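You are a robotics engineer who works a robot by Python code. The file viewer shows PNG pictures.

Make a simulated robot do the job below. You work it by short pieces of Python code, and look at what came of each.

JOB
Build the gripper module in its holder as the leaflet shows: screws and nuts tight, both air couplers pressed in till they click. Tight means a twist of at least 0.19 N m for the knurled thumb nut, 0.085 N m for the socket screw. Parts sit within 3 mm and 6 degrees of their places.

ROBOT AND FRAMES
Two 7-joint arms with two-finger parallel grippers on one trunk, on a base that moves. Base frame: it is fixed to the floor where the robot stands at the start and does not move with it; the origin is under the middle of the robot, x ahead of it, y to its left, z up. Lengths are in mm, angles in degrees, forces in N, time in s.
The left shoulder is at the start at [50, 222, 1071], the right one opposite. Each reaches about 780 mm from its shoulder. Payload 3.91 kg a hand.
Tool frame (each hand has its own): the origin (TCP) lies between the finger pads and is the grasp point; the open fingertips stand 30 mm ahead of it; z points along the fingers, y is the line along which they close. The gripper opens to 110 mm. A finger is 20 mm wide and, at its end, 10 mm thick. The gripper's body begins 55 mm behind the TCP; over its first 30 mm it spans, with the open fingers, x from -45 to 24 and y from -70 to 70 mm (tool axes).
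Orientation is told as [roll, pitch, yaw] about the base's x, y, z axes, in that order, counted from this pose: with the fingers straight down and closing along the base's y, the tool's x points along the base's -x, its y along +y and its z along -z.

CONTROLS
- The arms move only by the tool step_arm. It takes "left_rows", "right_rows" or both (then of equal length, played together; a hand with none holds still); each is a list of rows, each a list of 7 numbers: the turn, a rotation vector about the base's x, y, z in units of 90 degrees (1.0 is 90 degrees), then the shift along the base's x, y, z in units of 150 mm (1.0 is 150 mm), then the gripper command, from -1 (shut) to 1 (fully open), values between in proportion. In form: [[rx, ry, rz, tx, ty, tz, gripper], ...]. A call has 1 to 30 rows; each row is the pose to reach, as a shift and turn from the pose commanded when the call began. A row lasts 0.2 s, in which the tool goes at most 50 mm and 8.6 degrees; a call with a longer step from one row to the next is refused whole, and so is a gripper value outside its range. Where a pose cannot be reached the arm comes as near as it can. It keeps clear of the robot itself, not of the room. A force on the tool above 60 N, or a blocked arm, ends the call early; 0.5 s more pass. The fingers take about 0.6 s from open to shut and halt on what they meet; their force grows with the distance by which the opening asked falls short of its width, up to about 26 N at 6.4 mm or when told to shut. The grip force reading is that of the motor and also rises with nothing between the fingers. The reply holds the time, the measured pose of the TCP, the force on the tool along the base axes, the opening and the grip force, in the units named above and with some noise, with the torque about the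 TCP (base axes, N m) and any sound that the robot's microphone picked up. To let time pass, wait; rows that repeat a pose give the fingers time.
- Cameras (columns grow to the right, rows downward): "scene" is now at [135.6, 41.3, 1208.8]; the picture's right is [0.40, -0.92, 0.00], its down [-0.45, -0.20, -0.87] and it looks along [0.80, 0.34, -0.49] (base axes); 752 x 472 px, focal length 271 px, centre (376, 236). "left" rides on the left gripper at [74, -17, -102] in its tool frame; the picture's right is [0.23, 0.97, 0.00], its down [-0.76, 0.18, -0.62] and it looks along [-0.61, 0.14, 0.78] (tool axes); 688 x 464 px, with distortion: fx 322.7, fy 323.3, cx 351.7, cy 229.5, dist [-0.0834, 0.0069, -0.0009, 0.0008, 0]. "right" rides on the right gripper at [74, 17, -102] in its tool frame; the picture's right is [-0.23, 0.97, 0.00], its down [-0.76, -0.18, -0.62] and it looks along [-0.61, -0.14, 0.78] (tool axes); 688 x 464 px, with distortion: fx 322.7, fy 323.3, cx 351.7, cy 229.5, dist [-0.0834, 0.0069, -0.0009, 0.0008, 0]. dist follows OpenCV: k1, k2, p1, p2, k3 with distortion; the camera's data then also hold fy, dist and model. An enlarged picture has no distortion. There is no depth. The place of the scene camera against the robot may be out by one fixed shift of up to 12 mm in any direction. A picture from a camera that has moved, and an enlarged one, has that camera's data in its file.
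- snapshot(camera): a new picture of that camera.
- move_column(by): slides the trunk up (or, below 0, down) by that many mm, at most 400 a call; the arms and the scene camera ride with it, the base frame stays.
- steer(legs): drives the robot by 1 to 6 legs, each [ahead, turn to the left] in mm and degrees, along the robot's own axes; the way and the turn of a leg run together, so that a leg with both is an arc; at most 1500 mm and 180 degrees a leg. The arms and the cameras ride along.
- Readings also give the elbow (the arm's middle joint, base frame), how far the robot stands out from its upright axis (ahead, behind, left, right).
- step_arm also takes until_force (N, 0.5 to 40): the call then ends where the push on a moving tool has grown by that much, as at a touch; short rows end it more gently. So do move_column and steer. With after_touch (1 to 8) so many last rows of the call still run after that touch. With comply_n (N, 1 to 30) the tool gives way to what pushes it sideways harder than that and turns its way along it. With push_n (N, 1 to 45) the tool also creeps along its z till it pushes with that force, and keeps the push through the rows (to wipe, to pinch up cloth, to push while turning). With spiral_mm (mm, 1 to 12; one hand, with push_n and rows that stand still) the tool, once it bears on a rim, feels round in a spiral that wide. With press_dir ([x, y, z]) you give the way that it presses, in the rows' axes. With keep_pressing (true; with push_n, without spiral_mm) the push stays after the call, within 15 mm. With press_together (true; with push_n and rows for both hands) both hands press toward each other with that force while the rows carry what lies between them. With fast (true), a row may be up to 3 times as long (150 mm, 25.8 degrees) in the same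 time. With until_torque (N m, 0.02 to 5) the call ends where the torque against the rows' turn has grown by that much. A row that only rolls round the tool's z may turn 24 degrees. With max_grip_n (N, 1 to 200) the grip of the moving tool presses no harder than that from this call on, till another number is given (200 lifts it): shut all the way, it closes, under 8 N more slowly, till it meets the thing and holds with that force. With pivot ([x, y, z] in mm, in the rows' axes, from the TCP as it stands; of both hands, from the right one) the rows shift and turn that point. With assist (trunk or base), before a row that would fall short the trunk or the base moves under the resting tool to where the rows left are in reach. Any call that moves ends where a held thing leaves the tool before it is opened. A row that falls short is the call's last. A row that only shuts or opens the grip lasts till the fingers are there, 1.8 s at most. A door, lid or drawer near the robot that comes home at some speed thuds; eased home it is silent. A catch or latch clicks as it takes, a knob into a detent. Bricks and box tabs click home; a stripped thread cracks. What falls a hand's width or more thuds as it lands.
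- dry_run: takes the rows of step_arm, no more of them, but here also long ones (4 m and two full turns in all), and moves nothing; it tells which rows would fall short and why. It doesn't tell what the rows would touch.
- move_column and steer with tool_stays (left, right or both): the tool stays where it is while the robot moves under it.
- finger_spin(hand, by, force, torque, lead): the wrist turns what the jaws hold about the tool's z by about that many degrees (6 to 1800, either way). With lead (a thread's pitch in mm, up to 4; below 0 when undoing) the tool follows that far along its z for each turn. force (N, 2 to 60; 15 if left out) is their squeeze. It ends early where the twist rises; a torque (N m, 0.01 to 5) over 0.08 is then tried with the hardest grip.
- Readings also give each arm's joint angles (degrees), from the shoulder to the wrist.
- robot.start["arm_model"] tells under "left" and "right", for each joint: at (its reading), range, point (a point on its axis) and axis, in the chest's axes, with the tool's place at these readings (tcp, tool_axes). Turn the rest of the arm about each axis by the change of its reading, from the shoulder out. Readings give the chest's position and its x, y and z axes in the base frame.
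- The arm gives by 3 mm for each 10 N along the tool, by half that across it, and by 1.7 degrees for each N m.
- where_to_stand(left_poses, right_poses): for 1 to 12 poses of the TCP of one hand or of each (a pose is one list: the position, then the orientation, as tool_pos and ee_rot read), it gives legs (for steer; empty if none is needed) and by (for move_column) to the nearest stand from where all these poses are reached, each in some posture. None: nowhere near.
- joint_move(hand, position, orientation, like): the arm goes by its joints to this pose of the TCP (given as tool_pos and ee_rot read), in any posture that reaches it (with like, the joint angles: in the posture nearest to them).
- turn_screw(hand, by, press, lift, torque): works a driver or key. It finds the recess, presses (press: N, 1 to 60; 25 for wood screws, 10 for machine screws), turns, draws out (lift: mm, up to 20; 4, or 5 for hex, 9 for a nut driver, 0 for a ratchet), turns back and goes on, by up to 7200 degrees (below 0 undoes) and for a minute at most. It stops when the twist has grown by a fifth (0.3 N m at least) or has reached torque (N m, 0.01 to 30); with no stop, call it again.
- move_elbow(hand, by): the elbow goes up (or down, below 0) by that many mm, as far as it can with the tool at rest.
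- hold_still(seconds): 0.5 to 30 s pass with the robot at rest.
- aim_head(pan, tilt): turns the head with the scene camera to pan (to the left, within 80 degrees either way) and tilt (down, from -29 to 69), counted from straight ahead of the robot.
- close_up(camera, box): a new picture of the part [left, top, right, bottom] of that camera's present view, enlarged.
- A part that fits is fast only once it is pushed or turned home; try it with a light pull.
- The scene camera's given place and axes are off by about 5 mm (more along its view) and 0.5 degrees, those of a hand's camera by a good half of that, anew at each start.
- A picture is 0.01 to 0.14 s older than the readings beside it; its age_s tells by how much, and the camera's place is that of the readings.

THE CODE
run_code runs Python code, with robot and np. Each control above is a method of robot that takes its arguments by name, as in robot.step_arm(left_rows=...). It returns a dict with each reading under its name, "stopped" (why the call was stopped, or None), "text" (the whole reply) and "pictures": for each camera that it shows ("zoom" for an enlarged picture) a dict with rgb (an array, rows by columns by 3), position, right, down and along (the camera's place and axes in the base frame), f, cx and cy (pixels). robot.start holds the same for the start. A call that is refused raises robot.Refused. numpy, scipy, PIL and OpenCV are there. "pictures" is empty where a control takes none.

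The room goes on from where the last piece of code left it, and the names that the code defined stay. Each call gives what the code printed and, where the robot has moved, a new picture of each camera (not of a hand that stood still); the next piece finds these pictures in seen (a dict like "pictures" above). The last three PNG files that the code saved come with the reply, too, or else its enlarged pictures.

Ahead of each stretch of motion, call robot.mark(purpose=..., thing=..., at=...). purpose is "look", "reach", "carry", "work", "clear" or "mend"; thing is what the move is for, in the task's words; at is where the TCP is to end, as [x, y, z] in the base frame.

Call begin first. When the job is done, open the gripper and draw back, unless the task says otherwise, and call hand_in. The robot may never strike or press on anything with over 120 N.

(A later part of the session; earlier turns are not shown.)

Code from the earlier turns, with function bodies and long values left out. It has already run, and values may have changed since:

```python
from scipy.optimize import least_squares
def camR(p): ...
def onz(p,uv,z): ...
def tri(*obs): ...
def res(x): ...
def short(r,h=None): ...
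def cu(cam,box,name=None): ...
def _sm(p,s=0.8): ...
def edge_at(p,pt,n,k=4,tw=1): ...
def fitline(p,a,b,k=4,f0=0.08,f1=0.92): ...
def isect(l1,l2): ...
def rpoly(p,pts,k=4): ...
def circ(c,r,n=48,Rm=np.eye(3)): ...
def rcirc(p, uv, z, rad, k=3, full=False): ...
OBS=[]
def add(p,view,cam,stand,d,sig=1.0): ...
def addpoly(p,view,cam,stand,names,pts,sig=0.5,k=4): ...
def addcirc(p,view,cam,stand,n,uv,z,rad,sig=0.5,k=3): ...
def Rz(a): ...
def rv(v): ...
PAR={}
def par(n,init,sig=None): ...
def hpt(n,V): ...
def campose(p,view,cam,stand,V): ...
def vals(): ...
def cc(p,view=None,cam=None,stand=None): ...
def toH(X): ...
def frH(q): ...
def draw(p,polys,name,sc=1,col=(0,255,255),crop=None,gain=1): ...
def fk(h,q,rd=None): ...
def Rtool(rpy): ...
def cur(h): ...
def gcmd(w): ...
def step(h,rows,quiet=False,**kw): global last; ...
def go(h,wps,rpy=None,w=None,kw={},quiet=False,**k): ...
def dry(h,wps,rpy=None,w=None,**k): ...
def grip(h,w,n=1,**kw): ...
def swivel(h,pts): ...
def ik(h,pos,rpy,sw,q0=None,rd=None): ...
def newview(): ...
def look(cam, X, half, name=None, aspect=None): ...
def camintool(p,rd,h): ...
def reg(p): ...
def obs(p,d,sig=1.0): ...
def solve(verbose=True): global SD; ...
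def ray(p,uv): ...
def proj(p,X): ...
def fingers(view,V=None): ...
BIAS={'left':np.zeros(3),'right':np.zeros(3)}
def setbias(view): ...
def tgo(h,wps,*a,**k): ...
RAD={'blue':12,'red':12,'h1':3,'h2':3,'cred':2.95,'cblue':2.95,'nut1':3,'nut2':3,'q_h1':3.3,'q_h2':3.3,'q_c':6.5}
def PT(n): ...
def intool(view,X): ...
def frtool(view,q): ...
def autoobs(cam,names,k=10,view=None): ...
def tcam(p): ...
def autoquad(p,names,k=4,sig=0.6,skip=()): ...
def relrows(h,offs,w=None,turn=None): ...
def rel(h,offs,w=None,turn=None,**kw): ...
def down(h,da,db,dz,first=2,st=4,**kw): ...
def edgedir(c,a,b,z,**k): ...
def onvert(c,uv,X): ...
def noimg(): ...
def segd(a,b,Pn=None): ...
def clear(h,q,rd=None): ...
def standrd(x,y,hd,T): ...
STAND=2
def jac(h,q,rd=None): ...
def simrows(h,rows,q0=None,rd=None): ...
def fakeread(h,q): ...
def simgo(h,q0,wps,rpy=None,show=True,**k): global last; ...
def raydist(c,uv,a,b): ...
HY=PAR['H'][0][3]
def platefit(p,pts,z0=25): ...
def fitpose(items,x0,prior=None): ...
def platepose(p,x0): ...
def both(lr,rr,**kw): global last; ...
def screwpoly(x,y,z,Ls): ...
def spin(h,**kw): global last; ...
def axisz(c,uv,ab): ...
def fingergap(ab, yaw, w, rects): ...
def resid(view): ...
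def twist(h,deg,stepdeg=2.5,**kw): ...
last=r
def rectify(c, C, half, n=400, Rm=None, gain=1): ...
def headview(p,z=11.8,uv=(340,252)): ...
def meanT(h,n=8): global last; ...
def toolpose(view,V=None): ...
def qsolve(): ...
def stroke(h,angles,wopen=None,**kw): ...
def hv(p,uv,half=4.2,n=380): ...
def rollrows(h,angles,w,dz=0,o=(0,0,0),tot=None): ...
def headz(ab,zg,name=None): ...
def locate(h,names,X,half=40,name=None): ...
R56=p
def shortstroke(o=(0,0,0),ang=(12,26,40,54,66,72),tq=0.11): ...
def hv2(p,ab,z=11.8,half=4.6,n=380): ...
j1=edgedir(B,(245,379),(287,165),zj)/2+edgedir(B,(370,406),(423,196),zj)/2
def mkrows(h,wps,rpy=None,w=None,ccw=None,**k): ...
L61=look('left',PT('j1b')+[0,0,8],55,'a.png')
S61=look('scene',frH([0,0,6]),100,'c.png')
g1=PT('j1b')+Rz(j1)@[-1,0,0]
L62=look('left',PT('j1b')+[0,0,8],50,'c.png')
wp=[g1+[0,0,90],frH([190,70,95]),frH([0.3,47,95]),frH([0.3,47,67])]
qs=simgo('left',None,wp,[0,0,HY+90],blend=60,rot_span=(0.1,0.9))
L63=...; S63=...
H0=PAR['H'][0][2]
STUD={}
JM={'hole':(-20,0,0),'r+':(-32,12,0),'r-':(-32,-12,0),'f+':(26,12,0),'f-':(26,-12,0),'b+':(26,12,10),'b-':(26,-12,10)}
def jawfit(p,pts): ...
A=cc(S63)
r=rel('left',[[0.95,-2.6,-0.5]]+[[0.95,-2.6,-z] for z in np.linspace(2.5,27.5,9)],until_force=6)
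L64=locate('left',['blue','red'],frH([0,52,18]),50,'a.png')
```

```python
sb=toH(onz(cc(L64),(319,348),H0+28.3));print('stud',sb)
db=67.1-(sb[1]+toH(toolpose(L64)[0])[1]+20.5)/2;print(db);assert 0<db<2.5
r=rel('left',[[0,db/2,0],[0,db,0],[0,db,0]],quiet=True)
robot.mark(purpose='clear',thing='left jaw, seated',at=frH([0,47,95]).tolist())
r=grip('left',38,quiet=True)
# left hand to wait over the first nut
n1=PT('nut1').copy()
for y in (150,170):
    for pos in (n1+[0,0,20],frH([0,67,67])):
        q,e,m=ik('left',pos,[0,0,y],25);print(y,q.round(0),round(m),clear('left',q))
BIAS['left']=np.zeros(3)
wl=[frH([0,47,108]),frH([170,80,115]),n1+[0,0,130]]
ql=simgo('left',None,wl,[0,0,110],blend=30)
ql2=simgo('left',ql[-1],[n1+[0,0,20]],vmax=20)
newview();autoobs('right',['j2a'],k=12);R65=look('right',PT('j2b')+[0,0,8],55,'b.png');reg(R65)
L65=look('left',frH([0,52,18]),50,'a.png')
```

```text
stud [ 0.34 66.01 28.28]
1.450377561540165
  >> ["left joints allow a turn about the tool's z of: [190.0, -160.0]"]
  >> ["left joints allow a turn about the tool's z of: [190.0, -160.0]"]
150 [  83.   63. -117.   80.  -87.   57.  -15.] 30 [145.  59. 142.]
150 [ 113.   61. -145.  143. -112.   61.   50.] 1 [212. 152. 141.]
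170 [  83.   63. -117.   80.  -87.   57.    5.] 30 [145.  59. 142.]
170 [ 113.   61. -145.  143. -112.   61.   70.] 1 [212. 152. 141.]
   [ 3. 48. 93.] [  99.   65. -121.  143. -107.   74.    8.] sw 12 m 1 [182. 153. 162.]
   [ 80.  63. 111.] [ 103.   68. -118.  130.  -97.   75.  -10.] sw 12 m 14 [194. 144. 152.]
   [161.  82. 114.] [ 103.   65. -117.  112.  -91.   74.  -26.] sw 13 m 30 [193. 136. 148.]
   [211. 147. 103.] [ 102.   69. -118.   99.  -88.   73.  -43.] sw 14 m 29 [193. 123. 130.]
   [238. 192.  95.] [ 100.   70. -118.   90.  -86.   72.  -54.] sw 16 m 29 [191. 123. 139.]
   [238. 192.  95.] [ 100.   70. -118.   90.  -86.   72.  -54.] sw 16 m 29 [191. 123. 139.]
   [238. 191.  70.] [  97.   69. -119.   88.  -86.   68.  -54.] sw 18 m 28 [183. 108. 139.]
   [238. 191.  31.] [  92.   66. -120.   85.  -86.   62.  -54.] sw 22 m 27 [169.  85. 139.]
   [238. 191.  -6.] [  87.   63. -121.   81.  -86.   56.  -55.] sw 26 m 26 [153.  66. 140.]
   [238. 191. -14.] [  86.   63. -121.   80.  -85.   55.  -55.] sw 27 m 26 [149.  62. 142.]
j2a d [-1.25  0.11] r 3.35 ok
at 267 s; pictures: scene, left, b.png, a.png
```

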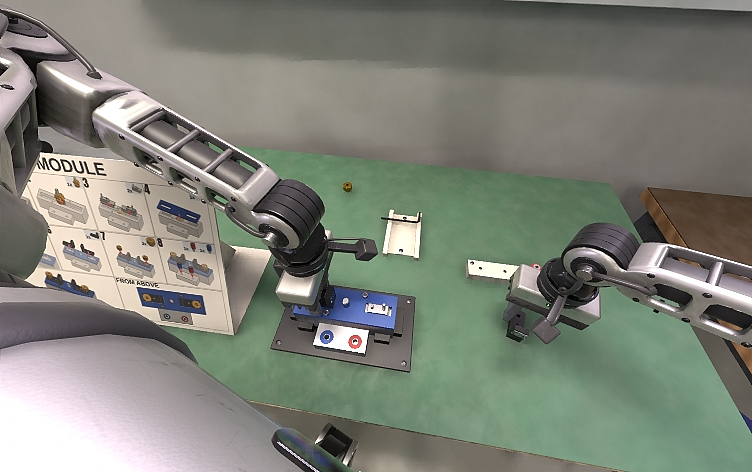

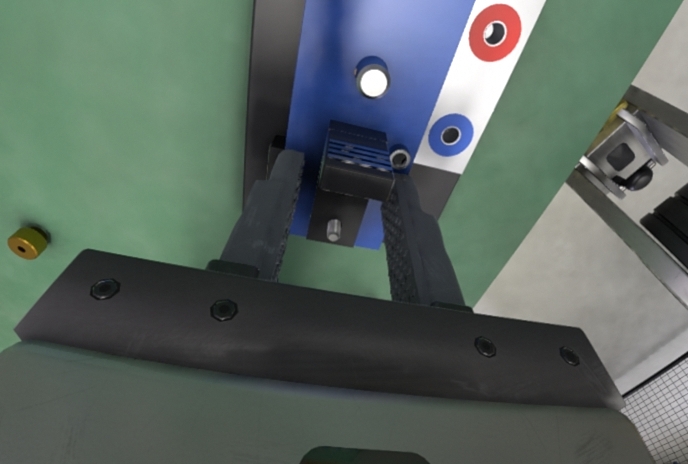

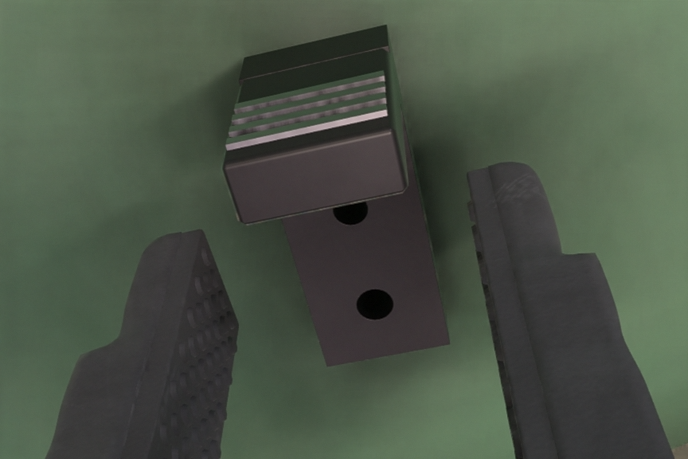

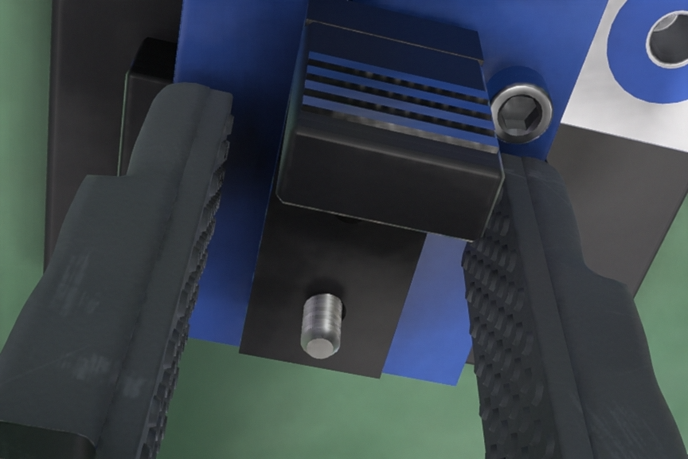

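```python
T=tcam(R65)
def jawfit(p,pts,z0=22.6):
    T=tcam(p)
    def f(x): return np.concatenate([proj(T,x[:3]+rv(x[3:])@np.array(JM[n],float))[0]-uv for n,uv in pts.items()]+[[x[3]/0.3,x[4]/0.5,(x[2]-z0)/0.7]])
    o=least_squares(f,[1,0,z0,0,0,0]);x=o.x;print('jaw in tool',x,o.fun.round(1))
    return x,[toH(frtool(p,x[:3]+rv(x[3:])@np.array(m,float))) for m in [(-20,0,10),(0,0,10)]]
qsolve()
x,_=jawfit(R65,{'hole':(374.5,304.5),'r+':(450,344),'r-':(327,366),'f-':(238,80),'f+':(390,47),'b-':(243,57),'b+':(387,24)},z0=toolpose(R65)[0][2]-829.6)
setbias(R65['view']);t,Rt=toolpose(R65)
g2=frtool(R65,x[:3]+[-1.5,0,0])+[0,0,22.8];y2=last['right_ee_rot'][2]-x[5];print(t,g2,y2)
n2=PT('nut2').copy()
wl=[frH([0,47,108]),frH([200,55,112]),n2+[0,0,110]]
ql=simgo('left',None,wl,[0,0,150],blend=30,rot_span=(0.15,1))
assert min(clear('left',q).min() for q in ql)>90
robot.mark(purpose='reach',thing='right jaw (step 6)',at=g2.tolist())
r=both(mkrows('left',wl,[0,0,150],42,blend=30,rot_span=(0.15,1),w_span=(0.4,0.6),vmax=36,ramp=3),mkrows('right',[g2+[0,0,9]-BIAS['right'],g2-BIAS['right']],[0,0,y2],vmax=2.2,blend=5))
print(last['chest position'],cur('right')[0]+BIAS['right']-g2)
assert np.abs(cur('right')[0]+BIAS['right']-g2).max()<2.8
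r=grip('right',0,2)
newview();R66=look('right',PT('j2b')+[0,0,8],50,'b.png');reg(R66)
autoobs('scene',['blue','red']);S66=look('scene',frH([0,0,10]),100,'c.png');qsolve()
```

```text
rms 0.5202375735302006
jaw in tool [ 1.53  1.01 40.95  0.02  0.35  0.52] [ 0.2  0.1  0.1  0.1 -0.5  0.4 -0.   0.6 -0.6 -0.6  0.4 -0.2  0.4 -0.2  0.1  0.7  0.8]
bias right [-0.07 -0.95  0.42]
[641.43 113.25 870.02] [640.98 114.32 851.88] 2.9845800924311643
   [ 2. 48. 90.] [  98.   65. -121.  143. -107.   73.    9.] sw 12 m 1 [180. 152. 163.]
   [ 73.  51. 109.] [ 102.   65. -118.  130.  -97.   74.    1.] sw 12 m 14 [191. 147. 163.]
   [151.  54. 111.] [ 102.   61. -116.  113.  -91.   73.   -4.] sw 14 m 31 [188. 142. 172.]
   [229.  60. 105.] [  99.   54. -114.   93.  -86.   72.   -9.] sw 16 m 33 [180. 145. 203.]
   [304.  72.  87.] [  93.   45. -113.   68.  -80.   72.  -16.] sw 19 m 34 [160. 143. 250.]
   [352.  80.  76.] [  88.   36. -111.   46.  -76.   73.  -23.] sw 20 m 36 [141. 138. 286.]
   [352.  80.  76.] [  88.   36. -111.   46.  -76.   73.  -23.] sw 20 m 36 [141. 138. 286.]
every row is in reach
t=270.5 stopped=None
 left pos [799.1, 597.2, 949.3] rot [0.3, -0.3, 150.1] F [0.5, 0.6, -0.1] T [0.01, 0.04, 0.04] w 41.4 gf 0.0
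   q [87.9, 36.0, -110.5, 45.9, -75.7, 73.7, -23.4] elbow [523.2, 607.1, 1218.4]
 right pos [642.0, 114.4, 852.4] rot [-0.2, 0.1, 3.0] F [0.0, -0.2, 0.4] T [0.03, 0.0, 0.0] w 41.4 gf 0.1
   q [71.4, 31.9, -102.5, 97.1, -109.5, 70.7, -111.2] elbow [540.8, -135.0, 1147.8]
[232.2, 218.4, 1234.5] [ 0.95 -0.87  0.94]
t=271.2 stopped=None
 right pos [641.9, 114.4, 852.4] rot [-0.3, 0.1, 3.0] F [-0.4, -1.3, -0.2] T [-0.03, 0.01, -0.02] w 23.1 gf 26.1
   q [71.3, 31.9, -102.5, 97.0, -109.4, 70.7, -111.2] elbow [539.3, -135.1, 1145.1]
  >> ["right joints allow a turn about the tool's z of: [320.0, -60.0]"]
blue d [-0.09 -0.14] r 11.96 ok
red d [-0.14 -0.23] r 11.94 ok
rms 0.5192697071043736
at 271 s; pictures: scene, right, left, b.png, c.png
```

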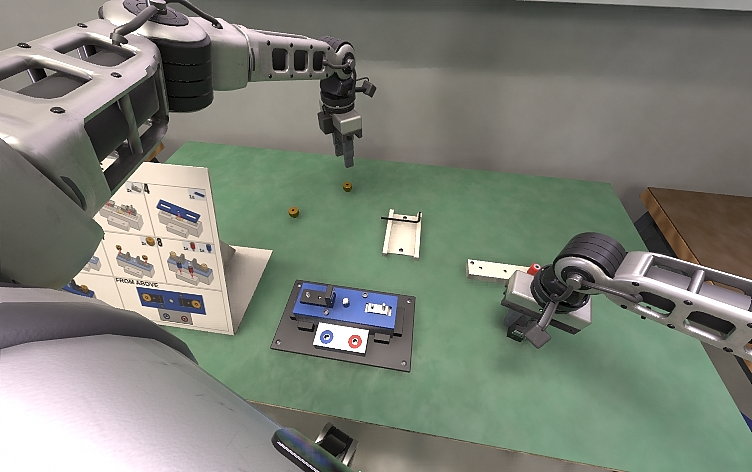

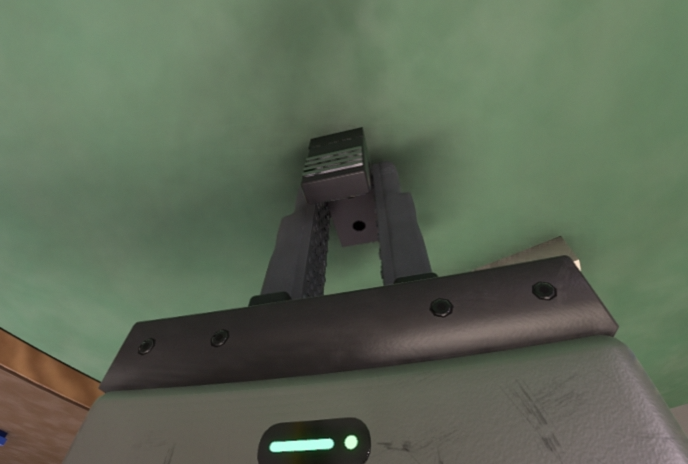

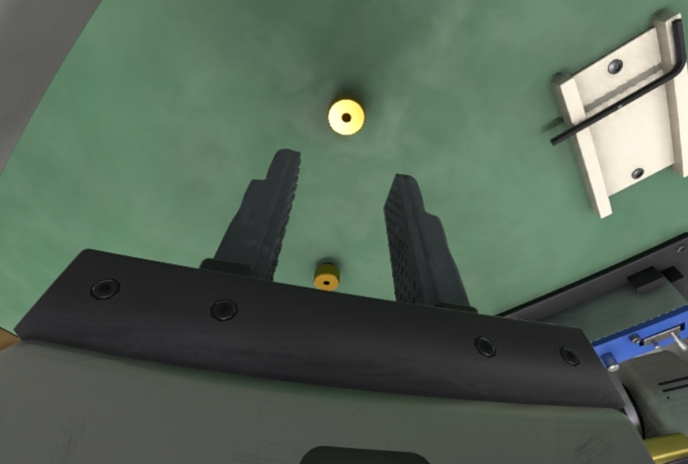

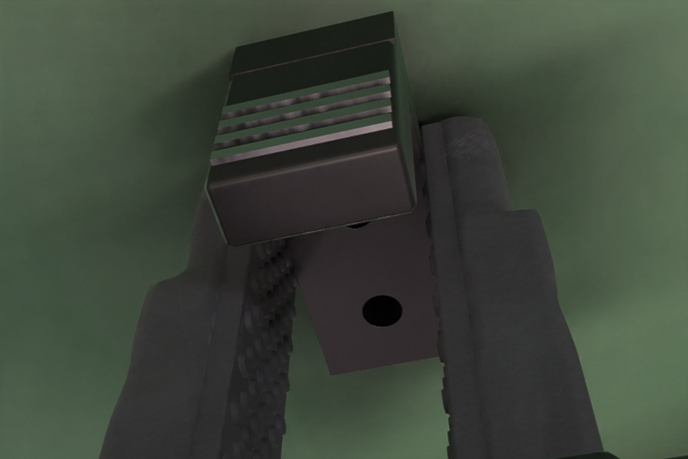

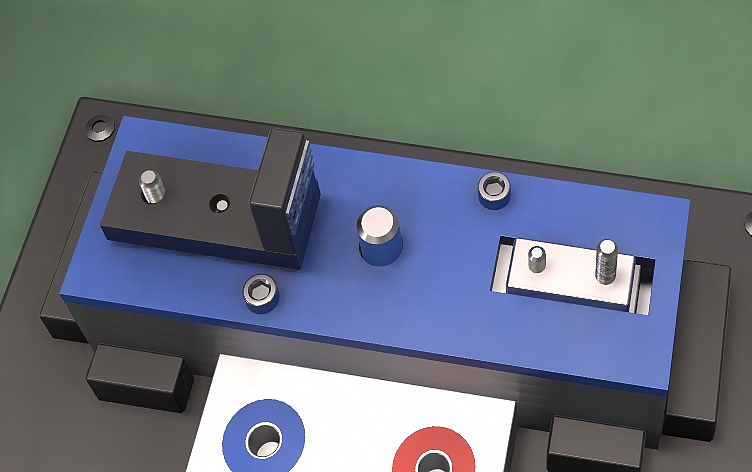

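```python
H0=PAR['H'][0][2];A=cc(S66)
for n,uv,z,rad in [('studL',(148,176),28.3,2.05),('pinL',(222,205),16.6,1.5),('studR',(609,246),28.3,2.05),('pinR',(537,253),16.6,1.6)]:
    q,rr,C=rcirc(A,uv,H0+z,rad,2,full=True);STUD[n]=toH(C);print(n,toH(C),round(rr,2))
print('jawL corners',[toH(onz(A,u,H0+18.2)) for u in [(100,225),(126,152),(298,255)]])
x,_=jawfit(R66,{'hole':(382,311),'r-':(330,375),'f-':(229,77),'f+':(396,38),'b-':(236,47),'b+':(393,11)},z0=22.8)
BIAS['right']=np.array([0.4,0,0.1])
tb=-46.65-x[0]
wp=[frH([*toH(cur('right')[0])[:2],95]),frH([0,tb,95]),frH([0,tb,67])]
robot.mark(purpose='carry',thing='right jaw onto the stud and pin of the right slider',at=frH([0,tb,41]).tolist())
r=tgo('right',wp,[0,0,HY-90],blend=55,rot_span=(0.1,0.9),vmax=32,ramp=6,ramp2=5,hold=1)
if not r['stopped']:
    R67=locate('right',['blue','red'],frH([0,-52,35]),50,'a.png')
    autoobs('scene',['blue','red']);S67=look('scene',frH([0,-45,25]),70,'b.png');qsolve()
```

```text
studL [ 0.52 66.3  28.3 ] 2.02
pinL [ 0.41 46.36 16.6 ] 1.54
studR [  0.07 -66.64  28.3 ] 2.0
pinR [  0.23 -46.57  16.6 ] 1.48
jawL corners [array([-11.82,  78.62,  18.2 ]), array([11.6 , 78.56, 18.2 ]), array([-11.8 ,  20.14,  18.2 ])]
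jaw in tool [ 1.19 -0.05 22.92  0.1   0.13  0.18] [ 0.  -0.   0.4  0.1 -0.2 -1.  -0.4  0.5 -0.2  0.3  0.6  0.1  0.3  0.3  0.2]
t=274.9 stopped=None
 right pos [513.6, 354.0, 940.4] rot [0.1, -0.2, -69.1] F [-0.4, 0.0, -0.5] T [-0.01, 0.01, -0.01] w 23.1 gf 26.1
   q [72.8, -8.7, -95.2, 92.7, -107.3, 88.5, -7.0] elbow [564.7, 69.8, 1147.3]
  >> ["right joints allow a turn about the tool's z of: [190.0, -160.0]"]
blue d [0.16 0.33] r 11.88 ok
red d [0.02 0.54] r 11.88 ok
rms 0.5194736172350151
tool [ -2.57 -47.66  67.66] [  0.12  -0.17 -69.06]
blue d [-0.09 -0.05] r 11.95 ok
red d [-0.19 -0.16] r 11.94 ok
rms 0.5186933818209554
at 275 s; pictures: scene, right, a.png, b.png
```

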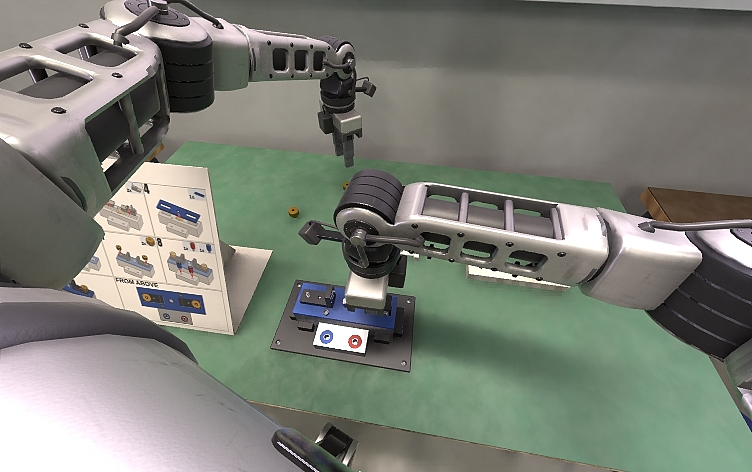

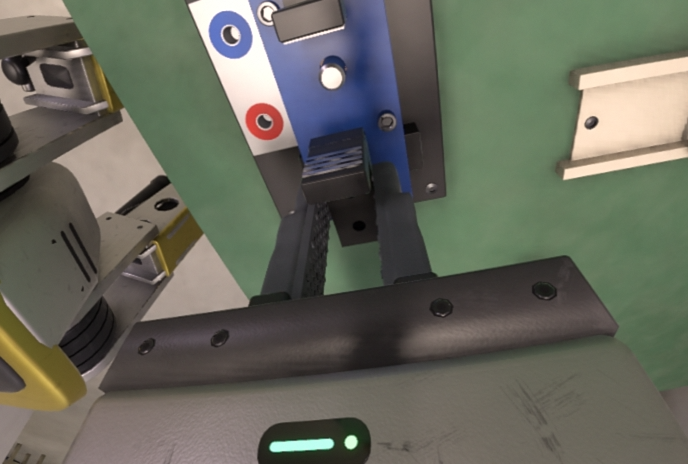

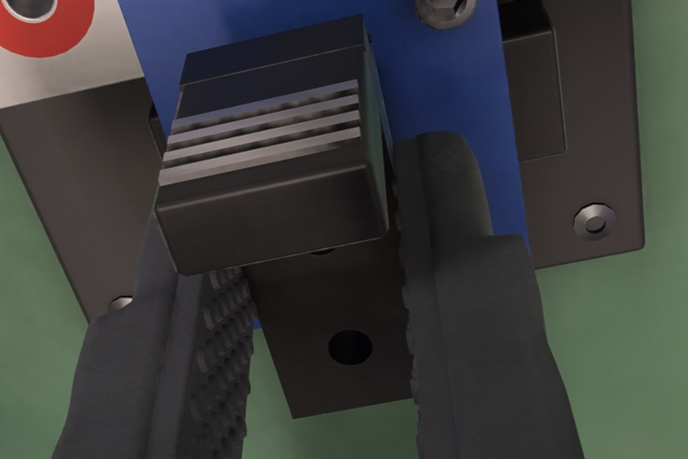

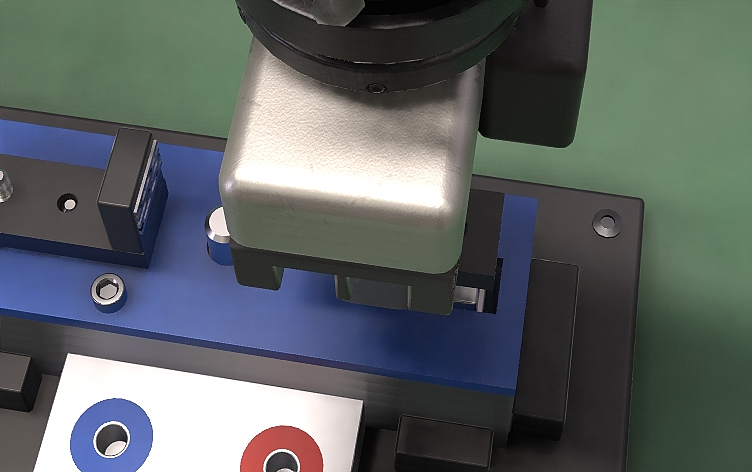

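```python
obs(R67,{'sc_br':(595,224)},1.5);qsolve()
x,(hs,hp)=jawfit(R67,{'hole':(350,347),'r-':(293,418),'f-':(179,86),'f+':(366,44),'b-':(187,53),'b+':(362,14)},z0=22.8)
print(hs,hp,[toH(onz(cc(S67),u,H0+hs[2]+10)) for u in [(495,276),(504,191)]])
da,db=(np.array([0.1,-66.62])-hs[:2]);print(da,db);assert abs(da)<3.5 and abs(db)<2
tz=np.degrees((hp[0]-hs[0])/20);print('turn',tz)
dz=hs[2]-8.2+1.8
r=rel('right',[[da,db,-0.5]]+[[da,db,-z] for z in np.linspace(2.5,dz,9)],until_force=6)
R68=locate('right',['blue','red'],frH([0,-52,18]),50,'a.png')
S68=look('scene',frH([0,-45,15]),70,'b.png')
```

```text
rms 0.5182844142453319
jaw in tool [ 1.23  0.   22.93  0.04  0.27  0.14] [ 0.1  0.  -0.4  0.2  0.3 -0.2 -0.9  0.   0.1  0.6  0.8 -0.7  0.1  0.5  0.2]
[ -2.43 -66.46  34.83] [ -2.47 -46.46  34.86] [array([-14.09, -78.79,  44.86]), array([ 10.53, -78.28,  44.86])]
2.5305630880919394 -0.15716517469036262
turn -0.11466543992295906
t=277.8 stopped=stopped in row 10 (right hand): the force on the tool changed by as much as was asked; the commanded pose now lies on the row's line, as far along as the tool got
 right pos [514.4, 354.8, 915.1] rot [0.2, -0.2, -69.5] F [-0.3, -0.8, 0.8] T [0.0, -0.02, 0.01] w 23.1 gf 25.9
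   q [70.6, -9.0, -97.8, 89.8, -109.5, 85.7, -7.9] elbow [556.8, 71.6, 1131.0]
  >> ["right joints allow a turn about the tool's z of: [200.0, -160.0]", "stopped in row 10 (right hand): the force on the tool changed by as much as was asked; the commanded pose now lies on the row's line, as far along as the tool got"]
blue d [0.14 0.95] r 11.98 ok
red d [0.08 0.78] r 11.98 ok
rms 0.5182049399846133
tool [  0.69 -46.57  41.33] [  0.19  -0.14 -69.51]
at 278 s; pictures: scene, right, a.png, b.png
```

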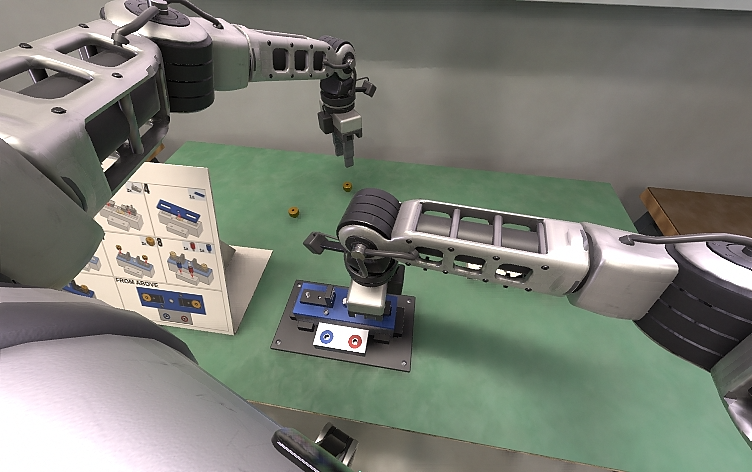

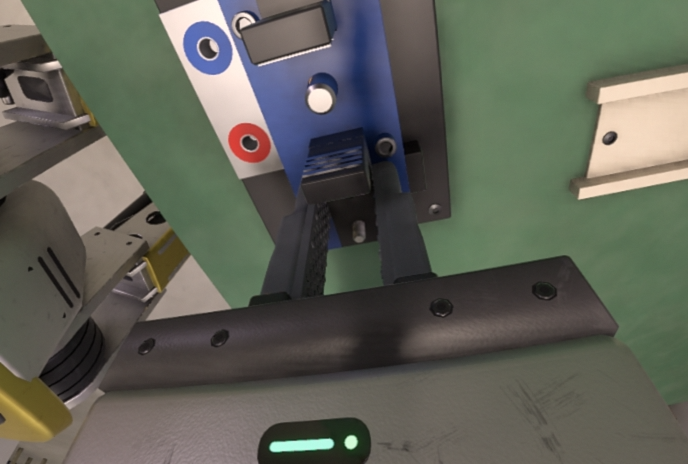

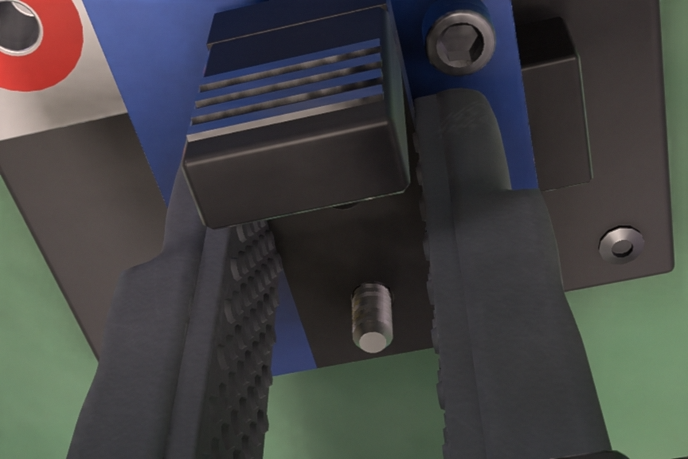

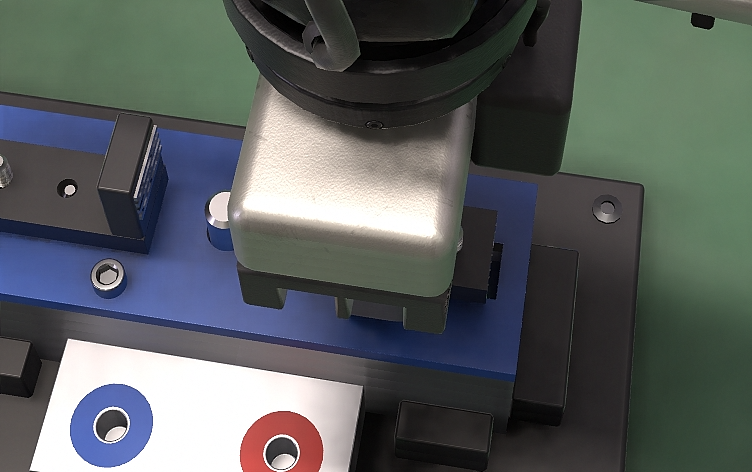

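```python
sb=toH(onz(cc(R68),(372,342),H0+28.3));print('stud',sb)
db=-67.2-sb[1];print(db);assert -2.6<db<0.5
if db<-0.5: r=rel('right',[[0,db/2,0.2],[0,db,0.2],[0,db,0.2]],quiet=True)
robot.mark(purpose='clear',thing='right jaw, seated',at=frH([60,-450,110]).tolist())
r=grip('right',38,quiet=True)
newview();autoobs('left',['nut2'],k=12);L69=look('left',n2,35);reg(L69);qsolve();setbias(L69['view']);n2=PT('nut2').copy();print(n2)
gn=n2+[0,0,19]
ql=simgo('left',None,[gn],vmax=20);dry('left',[gn],vmax=20)
robot.mark(purpose='reach',thing='far knurled thumb nut (step 7)',at=gn.tolist())
r=both(mkrows('left',[gn+[0,0,14]-BIAS['left']],[0,0,150],vmax=7,ramp=3),mkrows('right',[frH([0,-48,108]),frH([60,-450,110])],[0,0,-60],36,blend=28,rot_span=(0.2,1),vmax=36,ramp=3,ramp2=3))
newview();autoobs('left',['nut2'],k=12);L70=look('left',n2,45,'a.png');reg(L70)
autoobs('scene',['blue','red']);S70=look('scene',frH([0,0,10]),100,'c.png');qsolve()
print(intool(L70,PT('nut2')),last['chest position'])
```

```text
stud [  0.27 -65.8   28.31]
-1.3987869186325526
  >> ["right joints allow a turn about the tool's z of: [200.0, -160.0]"]
  >> ["right joints allow a turn about the tool's z of: [200.0, -160.0]"]
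nut2 d [-0.75  0.26] r 3.34 ok
rms 0.517905591527297
bias left [-0.18 -0.27  0.11]
[799.75 597.18 839.58]
   [351.  79.  56.] [  85.   35. -110.   43.  -76.   72.  -24.] sw 20 m 37 [133. 129. 286.]
   [351.  79.  23.] [  81.   32. -110.   38.  -75.   69.  -27.] sw 21 m 36 [118. 115. 287.]
   [351.  79.  -7.] [  76.   28. -109.   31.  -74.   67.  -31.] sw 22 m 29 [109. 107. 288.]
   [351.  79. -14.] [  75.   27. -109.   28.  -73.   67.  -32.] sw 22 m 26 [108. 106. 288.]
7 rows; every row is in reach
every row is in reach
t=282.5 stopped=None
 left pos [798.6, 595.5, 873.3] rot [0.0, -0.3, 150.0] F [0.3, -0.3, 0.1] T [-0.02, 0.0, -0.02] w 41.4 gf 0.0
   q [77.4, 29.6, -108.9, 33.1, -74.7, 67.5, -29.2] elbow [528.6, 579.3, 1168.5]
 right pos [710.3, -1.1, 981.5] rot [0.0, 0.2, -59.9] F [-0.1, 0.3, 1.2] T [0.01, 0.01, 0.01] w 35.3 gf 0.1
   q [80.0, 47.8, -87.4, 94.2, -96.9, 85.7, -71.9] elbow [504.0, -204.9, 1196.3]
nut2 d [1.82 1.26] r 3.35 ok
blue d [-0.15 -0.09] r 11.95 ok
red d [-0.22 -0.16] r 11.94 ok
rms 0.5166973545956928
[ 0.31 -0.95 33.54] [231.9, 218.5, 1234.5]
at 282 s; pictures: scene, right, left, a.png, c.png
```

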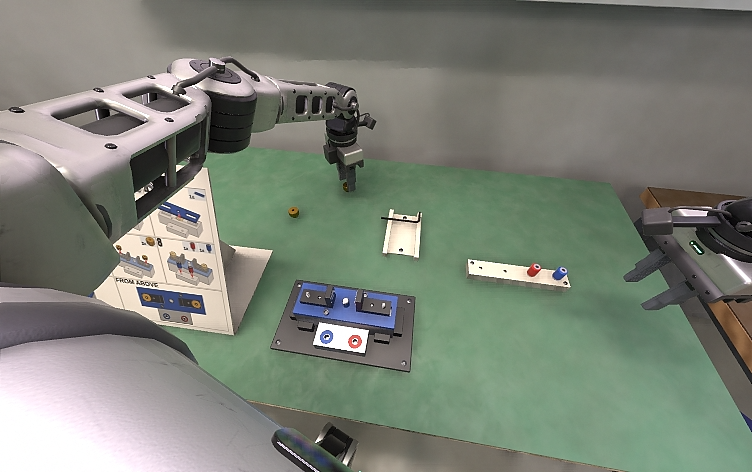

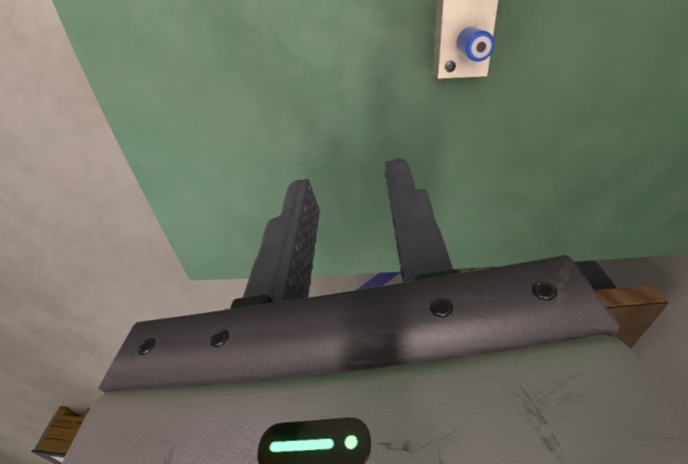

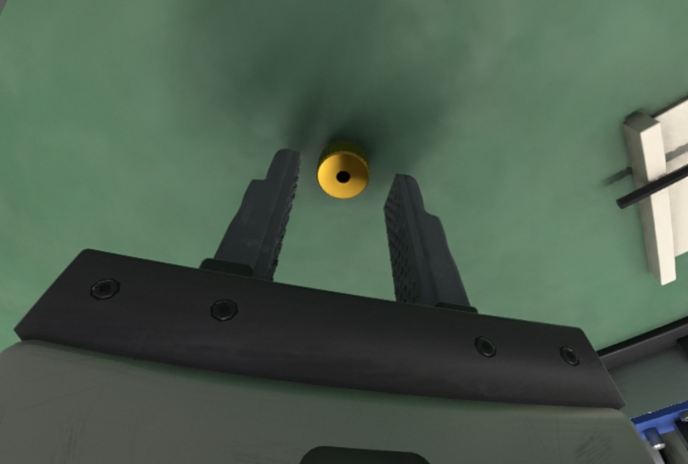

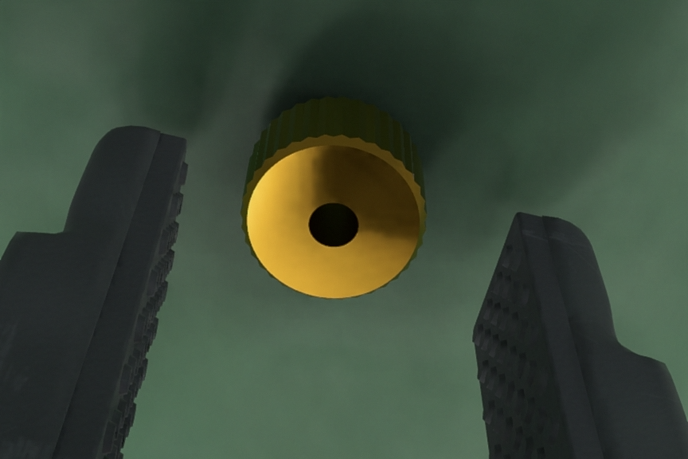

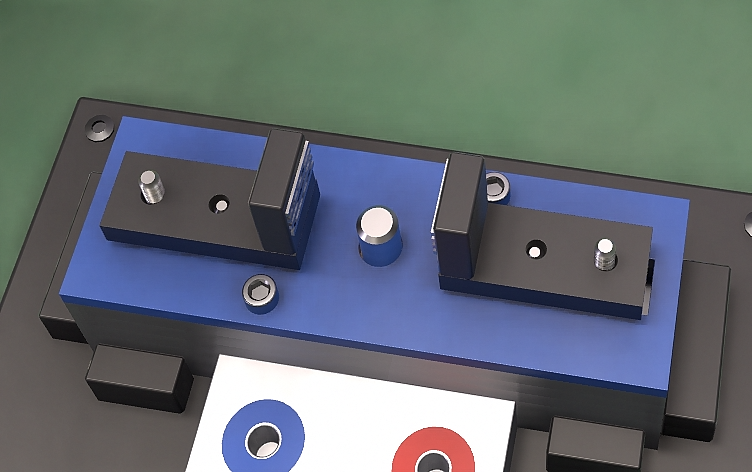

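```python
A=cc(S70)
for n,uv,z,rad in [('studL',(147,176),28.3,2.05),('studR',(605,245),28.3,2.05)]:
    q,rr,C=rcirc(A,uv,H0+z,rad,2,full=True);STUD[n]=toH(C);print(n,toH(C),round(rr,2))
o=toH(PT('nut2')+[0,0,19])-toH(toolpose(L70)[0]);print(o)
r=rel('left',[[o[0],o[1],o[2]*f] for f in (0.25,0.6,0.88,1,1)],quiet=True)
newview();autoobs('left',['nut2'],k=12);L71=look('left',n2,45);reg(L71);qsolve();print(intool(L71,PT('nut2')))
o=toH(PT('nut2'))-toH(toolpose(L71)[0]);o[2]=0;assert np.abs(o).max()<2
r=step('left',relrows('left',[o],w=34)+relrows('left',[o,o],w=0))
assert 21<r['left_gripper_width']<24.6
def nutintool(p,z0):
    T=tcam(p);q,rr,C=rcirc(T,proj(T,[0,0,z0])[0],z0,3.3,10,full=True);q,rr,C=rcirc(T,q,z0,3.3,3,full=True);print('nut in tool',C,round(rr,3));return C
newview();L72=look('left',n2,30,'c.png');reg(L72);zt_n=intool(L71,PT('nut2'))[2];nutintool(L72,zt_n)
BIAS['left']=np.zeros(3)
sR=STUD['studR'];p0=cur('left')[0]
wp=[frH([*toH(p0)[:2],100]),frH([70,-66,108]),frH([sR[0],sR[1],105]),frH([sR[0],sR[1],75])]
k=dict(ccw=45,blend=55,rot_span=(0.1,0.88),vmax=32,ramp=6,ramp2=5,hold=1)
qs=simgo('left',None,wp,None,**k)
robot.mark(purpose='carry',thing='thumb nut onto the right stud',at=frH([sR[0],sR[1],66]).tolist())
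r=tgo('left',wp,None,**k)
if not r['stopped']:
    newview();autoobs('left',['blue','red'],k=12);L73=look('left',frH([0,-60,40]),55,'a.png');reg(L73)
    autoobs('scene',['blue','red']);S73=look('scene',frH([0,-60,30]),70,'b.png');qsolve()
    print(toH(toolpose(L73)[0]));C=nutintool(L73,zt_n);print('nut bottom',toH(frtool(L73,C+[0,0,20])))
```

```text
studL [ 0.52 66.28 28.31] 2.03
studR [  0.36 -66.08  28.31] 2.01
[  0.84   0.48 -14.54]
  >> ["left joints allow a turn about the tool's z of: [140.0, -200.0]"]
nut2 d [0.73 1.02] r 3.33 ok
rms 0.516463336243593
[ 0.62  0.26 18.11]
t=284.8 stopped=None
 left pos [800.2, 597.5, 857.6] rot [0.0, -0.3, 150.0] F [0.0, -1.0, -0.1] T [-0.03, -0.01, 0.0] w 23.6 gf 25.2
   q [74.9, 26.5, -107.9, 26.7, -73.7, 67.2, -32.6] elbow [534.7, 568.3, 1153.8]
  >> ["left joints allow a turn about the tool's z of: [140.0, -200.0]"]
nut in tool [-0.13 -0.13 18.11] 3.333
   [353.  78.   1.] [  77.   29. -109.   32.  -74.   68.  -30.] sw 21 m 30 [111. 109. 289.]
   [353.  78.  37.] [  82.   33. -109.   39.  -76.   70.  -26.] sw 20 m 37 [123. 120. 288.]
   [340.  71.  89.] [  90.   38. -111.   53.  -77.   74.  -13.] sw 19 m 36 [150. 146. 280.]
   [289.  45. 104.] [  95.   44. -113.   73.  -80.   73.    9.] sw 18 m 34 [170. 156. 255.]
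   [234.  17. 105.] [  98.   47. -114.   89.  -84.   72.   29.] sw 17 m 33 [179. 159. 241.]
   [180. -11. 107.] [ 100.   47. -115.  101.  -87.   71.   48.] sw 17 m 32 [185. 164. 242.]
   [126. -39. 108.] [ 100.   44. -115.  111.  -89.   71.   68.] sw 17 m 32 [189. 173. 258.]
   [ 70. -62. 109.] [ 100.   40. -115.  120.  -92.   70.   89.] sw 16 m 24 [191. 183. 276.]
   [ 16. -67. 106.] [ 100.   37. -115.  129.  -96.   70.  105.] sw 16 m 15 [191. 187. 278.]
   [  1. -67.  83.] [  96.   35. -117.  130. -101.   69.  109.] sw 16 m 14 [179. 176. 277.]
   [  1. -67.  77.] [  96.   35. -118.  130. -102.   68.  109.] sw 16 m 14 [175. 172. 276.]
   [  1. -67.  77.] [  96.   35. -118.  130. -102.   68.  109.] sw 16 m 14 [175. 172. 276.]
t=289.4 stopped=None
 left pos [523.2, 335.5, 948.9] rot [-0.2, 0.1, -165.1] F [0.5, -0.5, -0.7] T [-0.01, 0.0, 0.02] w 23.6 gf 26.1
   q [96.0, 34.0, -118.4, 129.6, -102.5, 67.9, 110.1] elbow [525.6, 599.3, 1251.0]
  >> ["left joints allow a turn about the tool's z of: [280.0, -60.0]"]
blue d [0.33 0.47] r 11.88 ok
red d [ 0.86 -1.12] r 12.00 REJECTED
blue d [-0.07 -0.28] r 11.96 ok
red d [-0.14 -0.35] r 11.94 ok
rms 0.5151873742226326
[  0.01 -66.83  75.29]
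nut in tool [-0.11 -0.14 18.11] 3.316
nut bottom [ -0.03 -66.6   37.18]
at 289 s; pictures: scene, left, c.png, a.png, b.png
```

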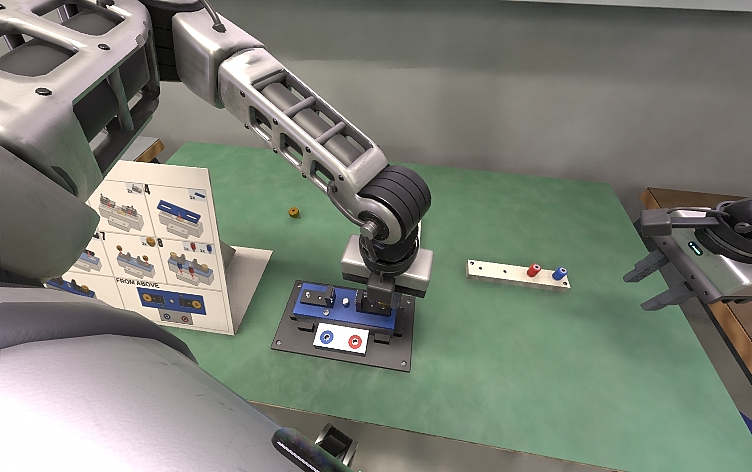

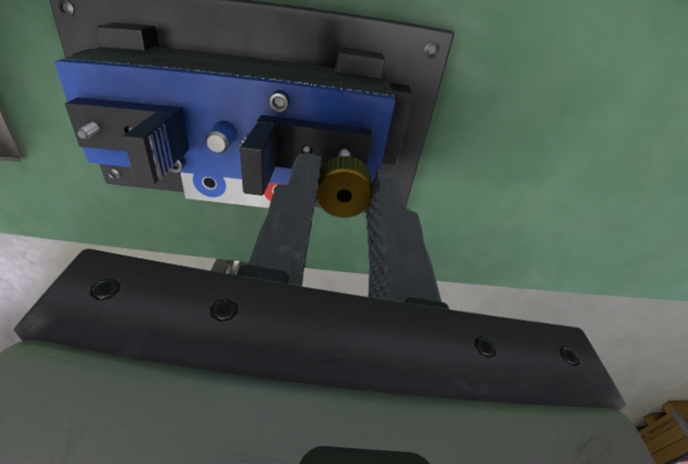

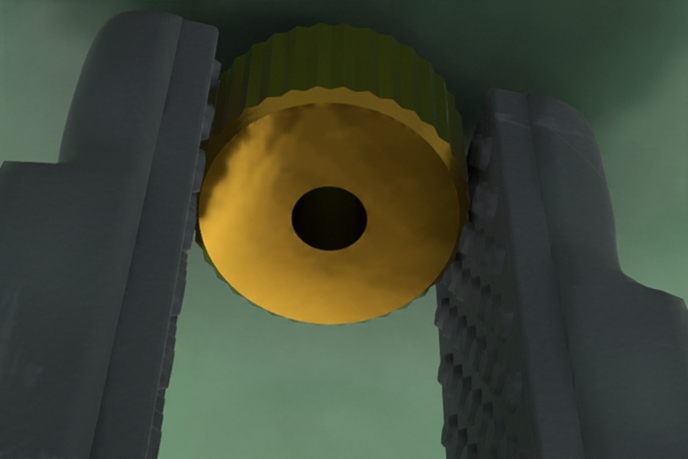

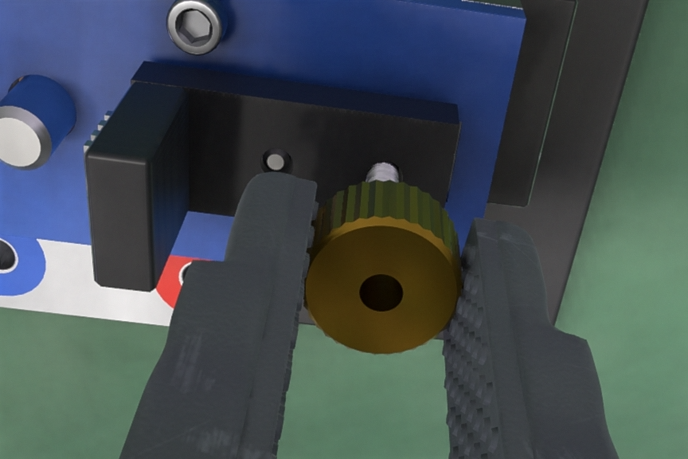

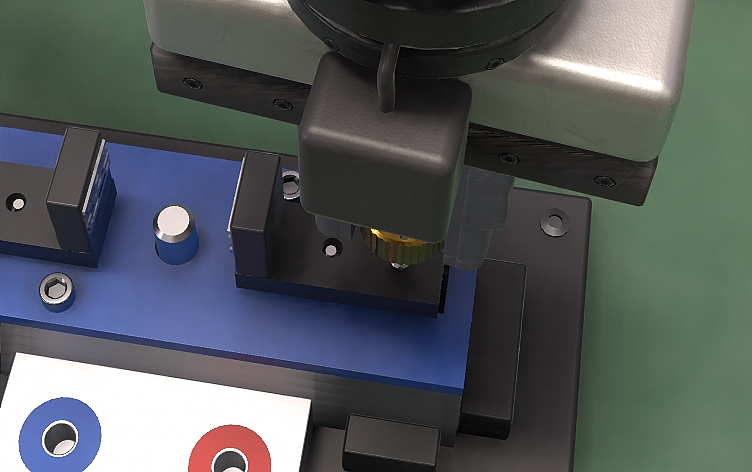

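```python
obs(S61,{'hd2':(493,182)},0.8);obs(S66,{'hd2':(494,187)},0.8);obs(R68,{'hd2':(460,43)},1.2);obs(R56,{'hd2':(344,239)},1.5);obs(L73,{'hd2':(193.5,26.5)},0.8)
qsolve();print(toH(PT('hd2')));RAD['hd2']=3.25
C=nutintool(L73,zt_n);nb=toH(frtool(L73,C+[0,0,20]));print('nut bottom',nb,'pin',toH(onz(cc(L73),(275,162),H0+16.6)))
da,db=np.array([0.3,-66.1])-nb[:2];print(da,db);assert max(abs(da),abs(db))<2
r=down('left',da,db,nb[2]-28.3+6,first=1.5,st=2.2,until_force=4)
newview();autoobs('left',['blue','hd2'],k=10);L74=look('left',frH([0,-60,35]),55,'a.png');reg(L74)
S74=look('scene',frH([0,-60,30]),70,'b.png');qsolve()
print(toH(toolpose(L74)[0]));C=nutintool(L74,zt_n);print('nut bottom',toH(frtool(L74,C+[0,0,20])))
```

```text
rms 0.5143075299850322
[ 20.9  -30.22  11.44]
nut in tool [-0.11 -0.14 18.11] 3.316
nut bottom [ -0.04 -66.65  37.2 ] pin [  0.01 -45.99  16.62]
0.34354994418400137 0.5499634093580426
t=291.3 stopped=None
 left pos [523.2, 338.5, 934.7] rot [0.1, -0.1, -165.1] F [-1.5, 0.7, 3.3] T [-0.03, 0.05, -0.02] w 23.6 gf 26.1
   q [94.0, 33.9, -119.6, 128.5, -105.1, 66.8, 110.1] elbow [525.9, 599.7, 1241.8]
  >> ["left joints allow a turn about the tool's z of: [290.0, -60.0]"]
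blue d [-0.51  1.86] r 11.94 ok
hd2 d [-0.13  0.46] r 3.25 ok
rms 0.5602797063520232 |   out L70 blue [5.18 0.86]
[  0.77 -64.68  60.41]
nut in tool [-0.11 -0.15 18.11] 3.307
nut bottom [  0.61 -64.54  22.3 ]
at 291 s; pictures: scene, left, a.png, b.png
```

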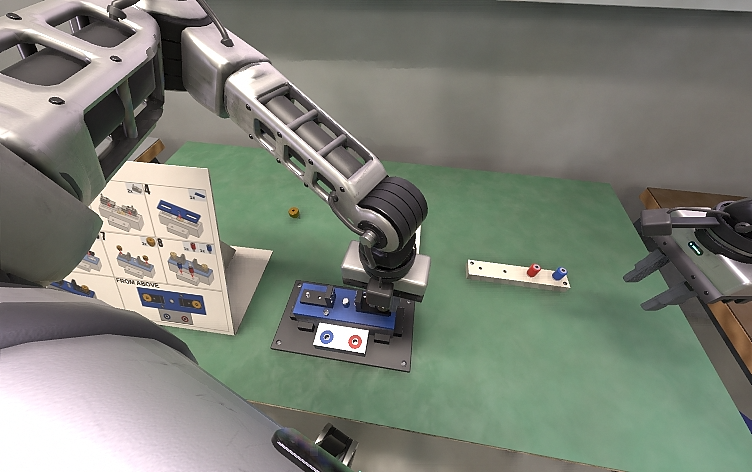

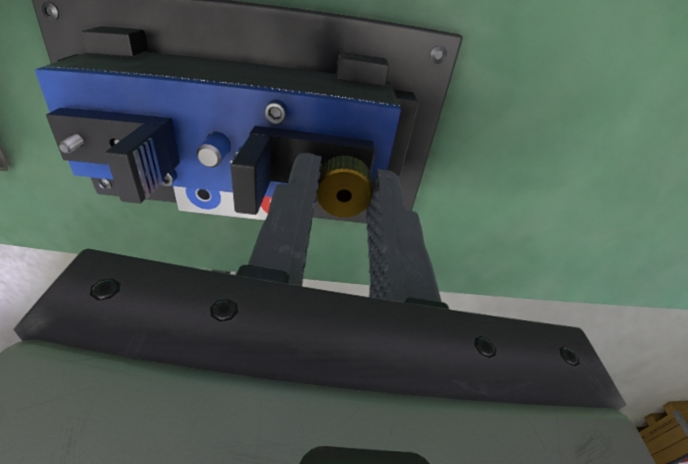

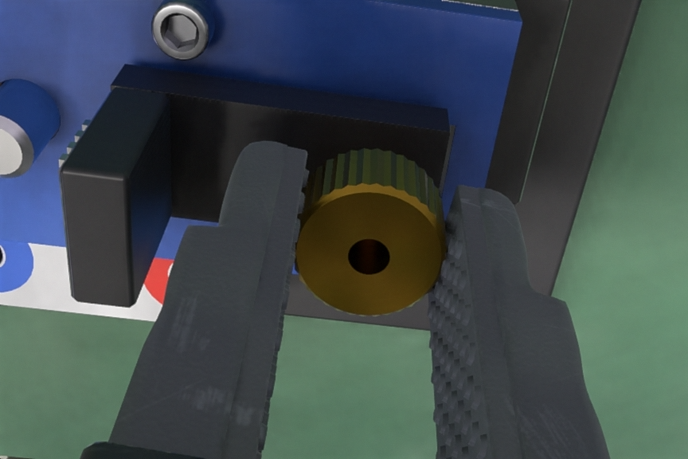

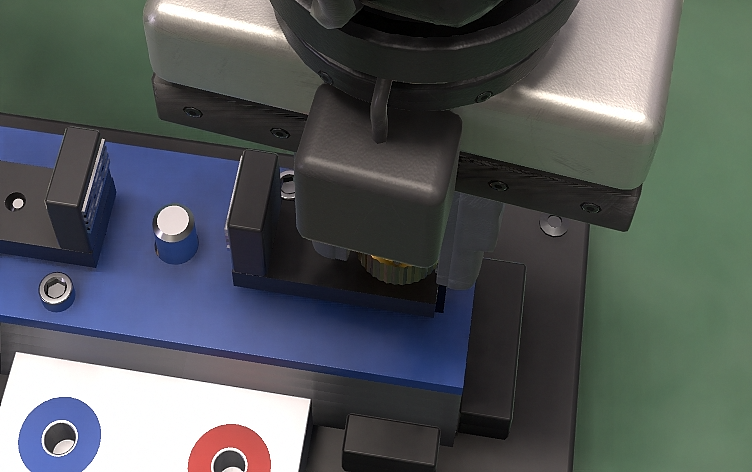

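```python
OBS[:]=[o for o in OBS if not(o[1]==L74['view'] and o[4]=='blue')]
L74_w=cu('left',[20,0,480,240],'a.png');L74_w.update(view=L74['view'],stand=STAND,read=L74['read'])
qsolve();print(toH(toolpose(L74)[0]))
c=cc(L74_w);print(proj(c,[PT('sc_br'),PT('sc_bl'),frH([29,88,5.85]),frH([29,-88,5.85]),PT('p_fl')]))
A=cc(S74);autoobs('scene',['blue','red']);qsolve();A=cc(S74)
for p in (S73,S74):
    A=cc(p);l=fitline(p,*proj(A,[frH([-11,-20,12]),frH([-12,-20,18])]),k=4) if False else None
print([toH(onz(cc(S73),u,H0+8.2)) for u in [(235,287),(437,318)]],[toH(onz(cc(S74),u,H0+8.2)) for u in [(232,285),(434,317)]])
print(last['chest position'])
```

```text
rms 0.513708344672535
[  0.93 -64.37  61.  ]
[[630.48 139.71]
 [ 62.24  50.03]
 [ 46.26 140.56]
 [577.38 215.74]
 [280.31 349.12]]
blue d [-0.02 -0.07] r 11.96 ok
red d [-0.07 -0.17] r 11.94 ok
rms 0.5128819332126411
[array([-11.32, -20.1 ,   8.23]), array([-11.36, -78.63,   8.23])] [array([-10.98, -19.25,   8.23]), array([-11.31, -77.88,   8.23])]
[231.0, 218.3, 1233.9]
at 291 s; pictures: a.png
```

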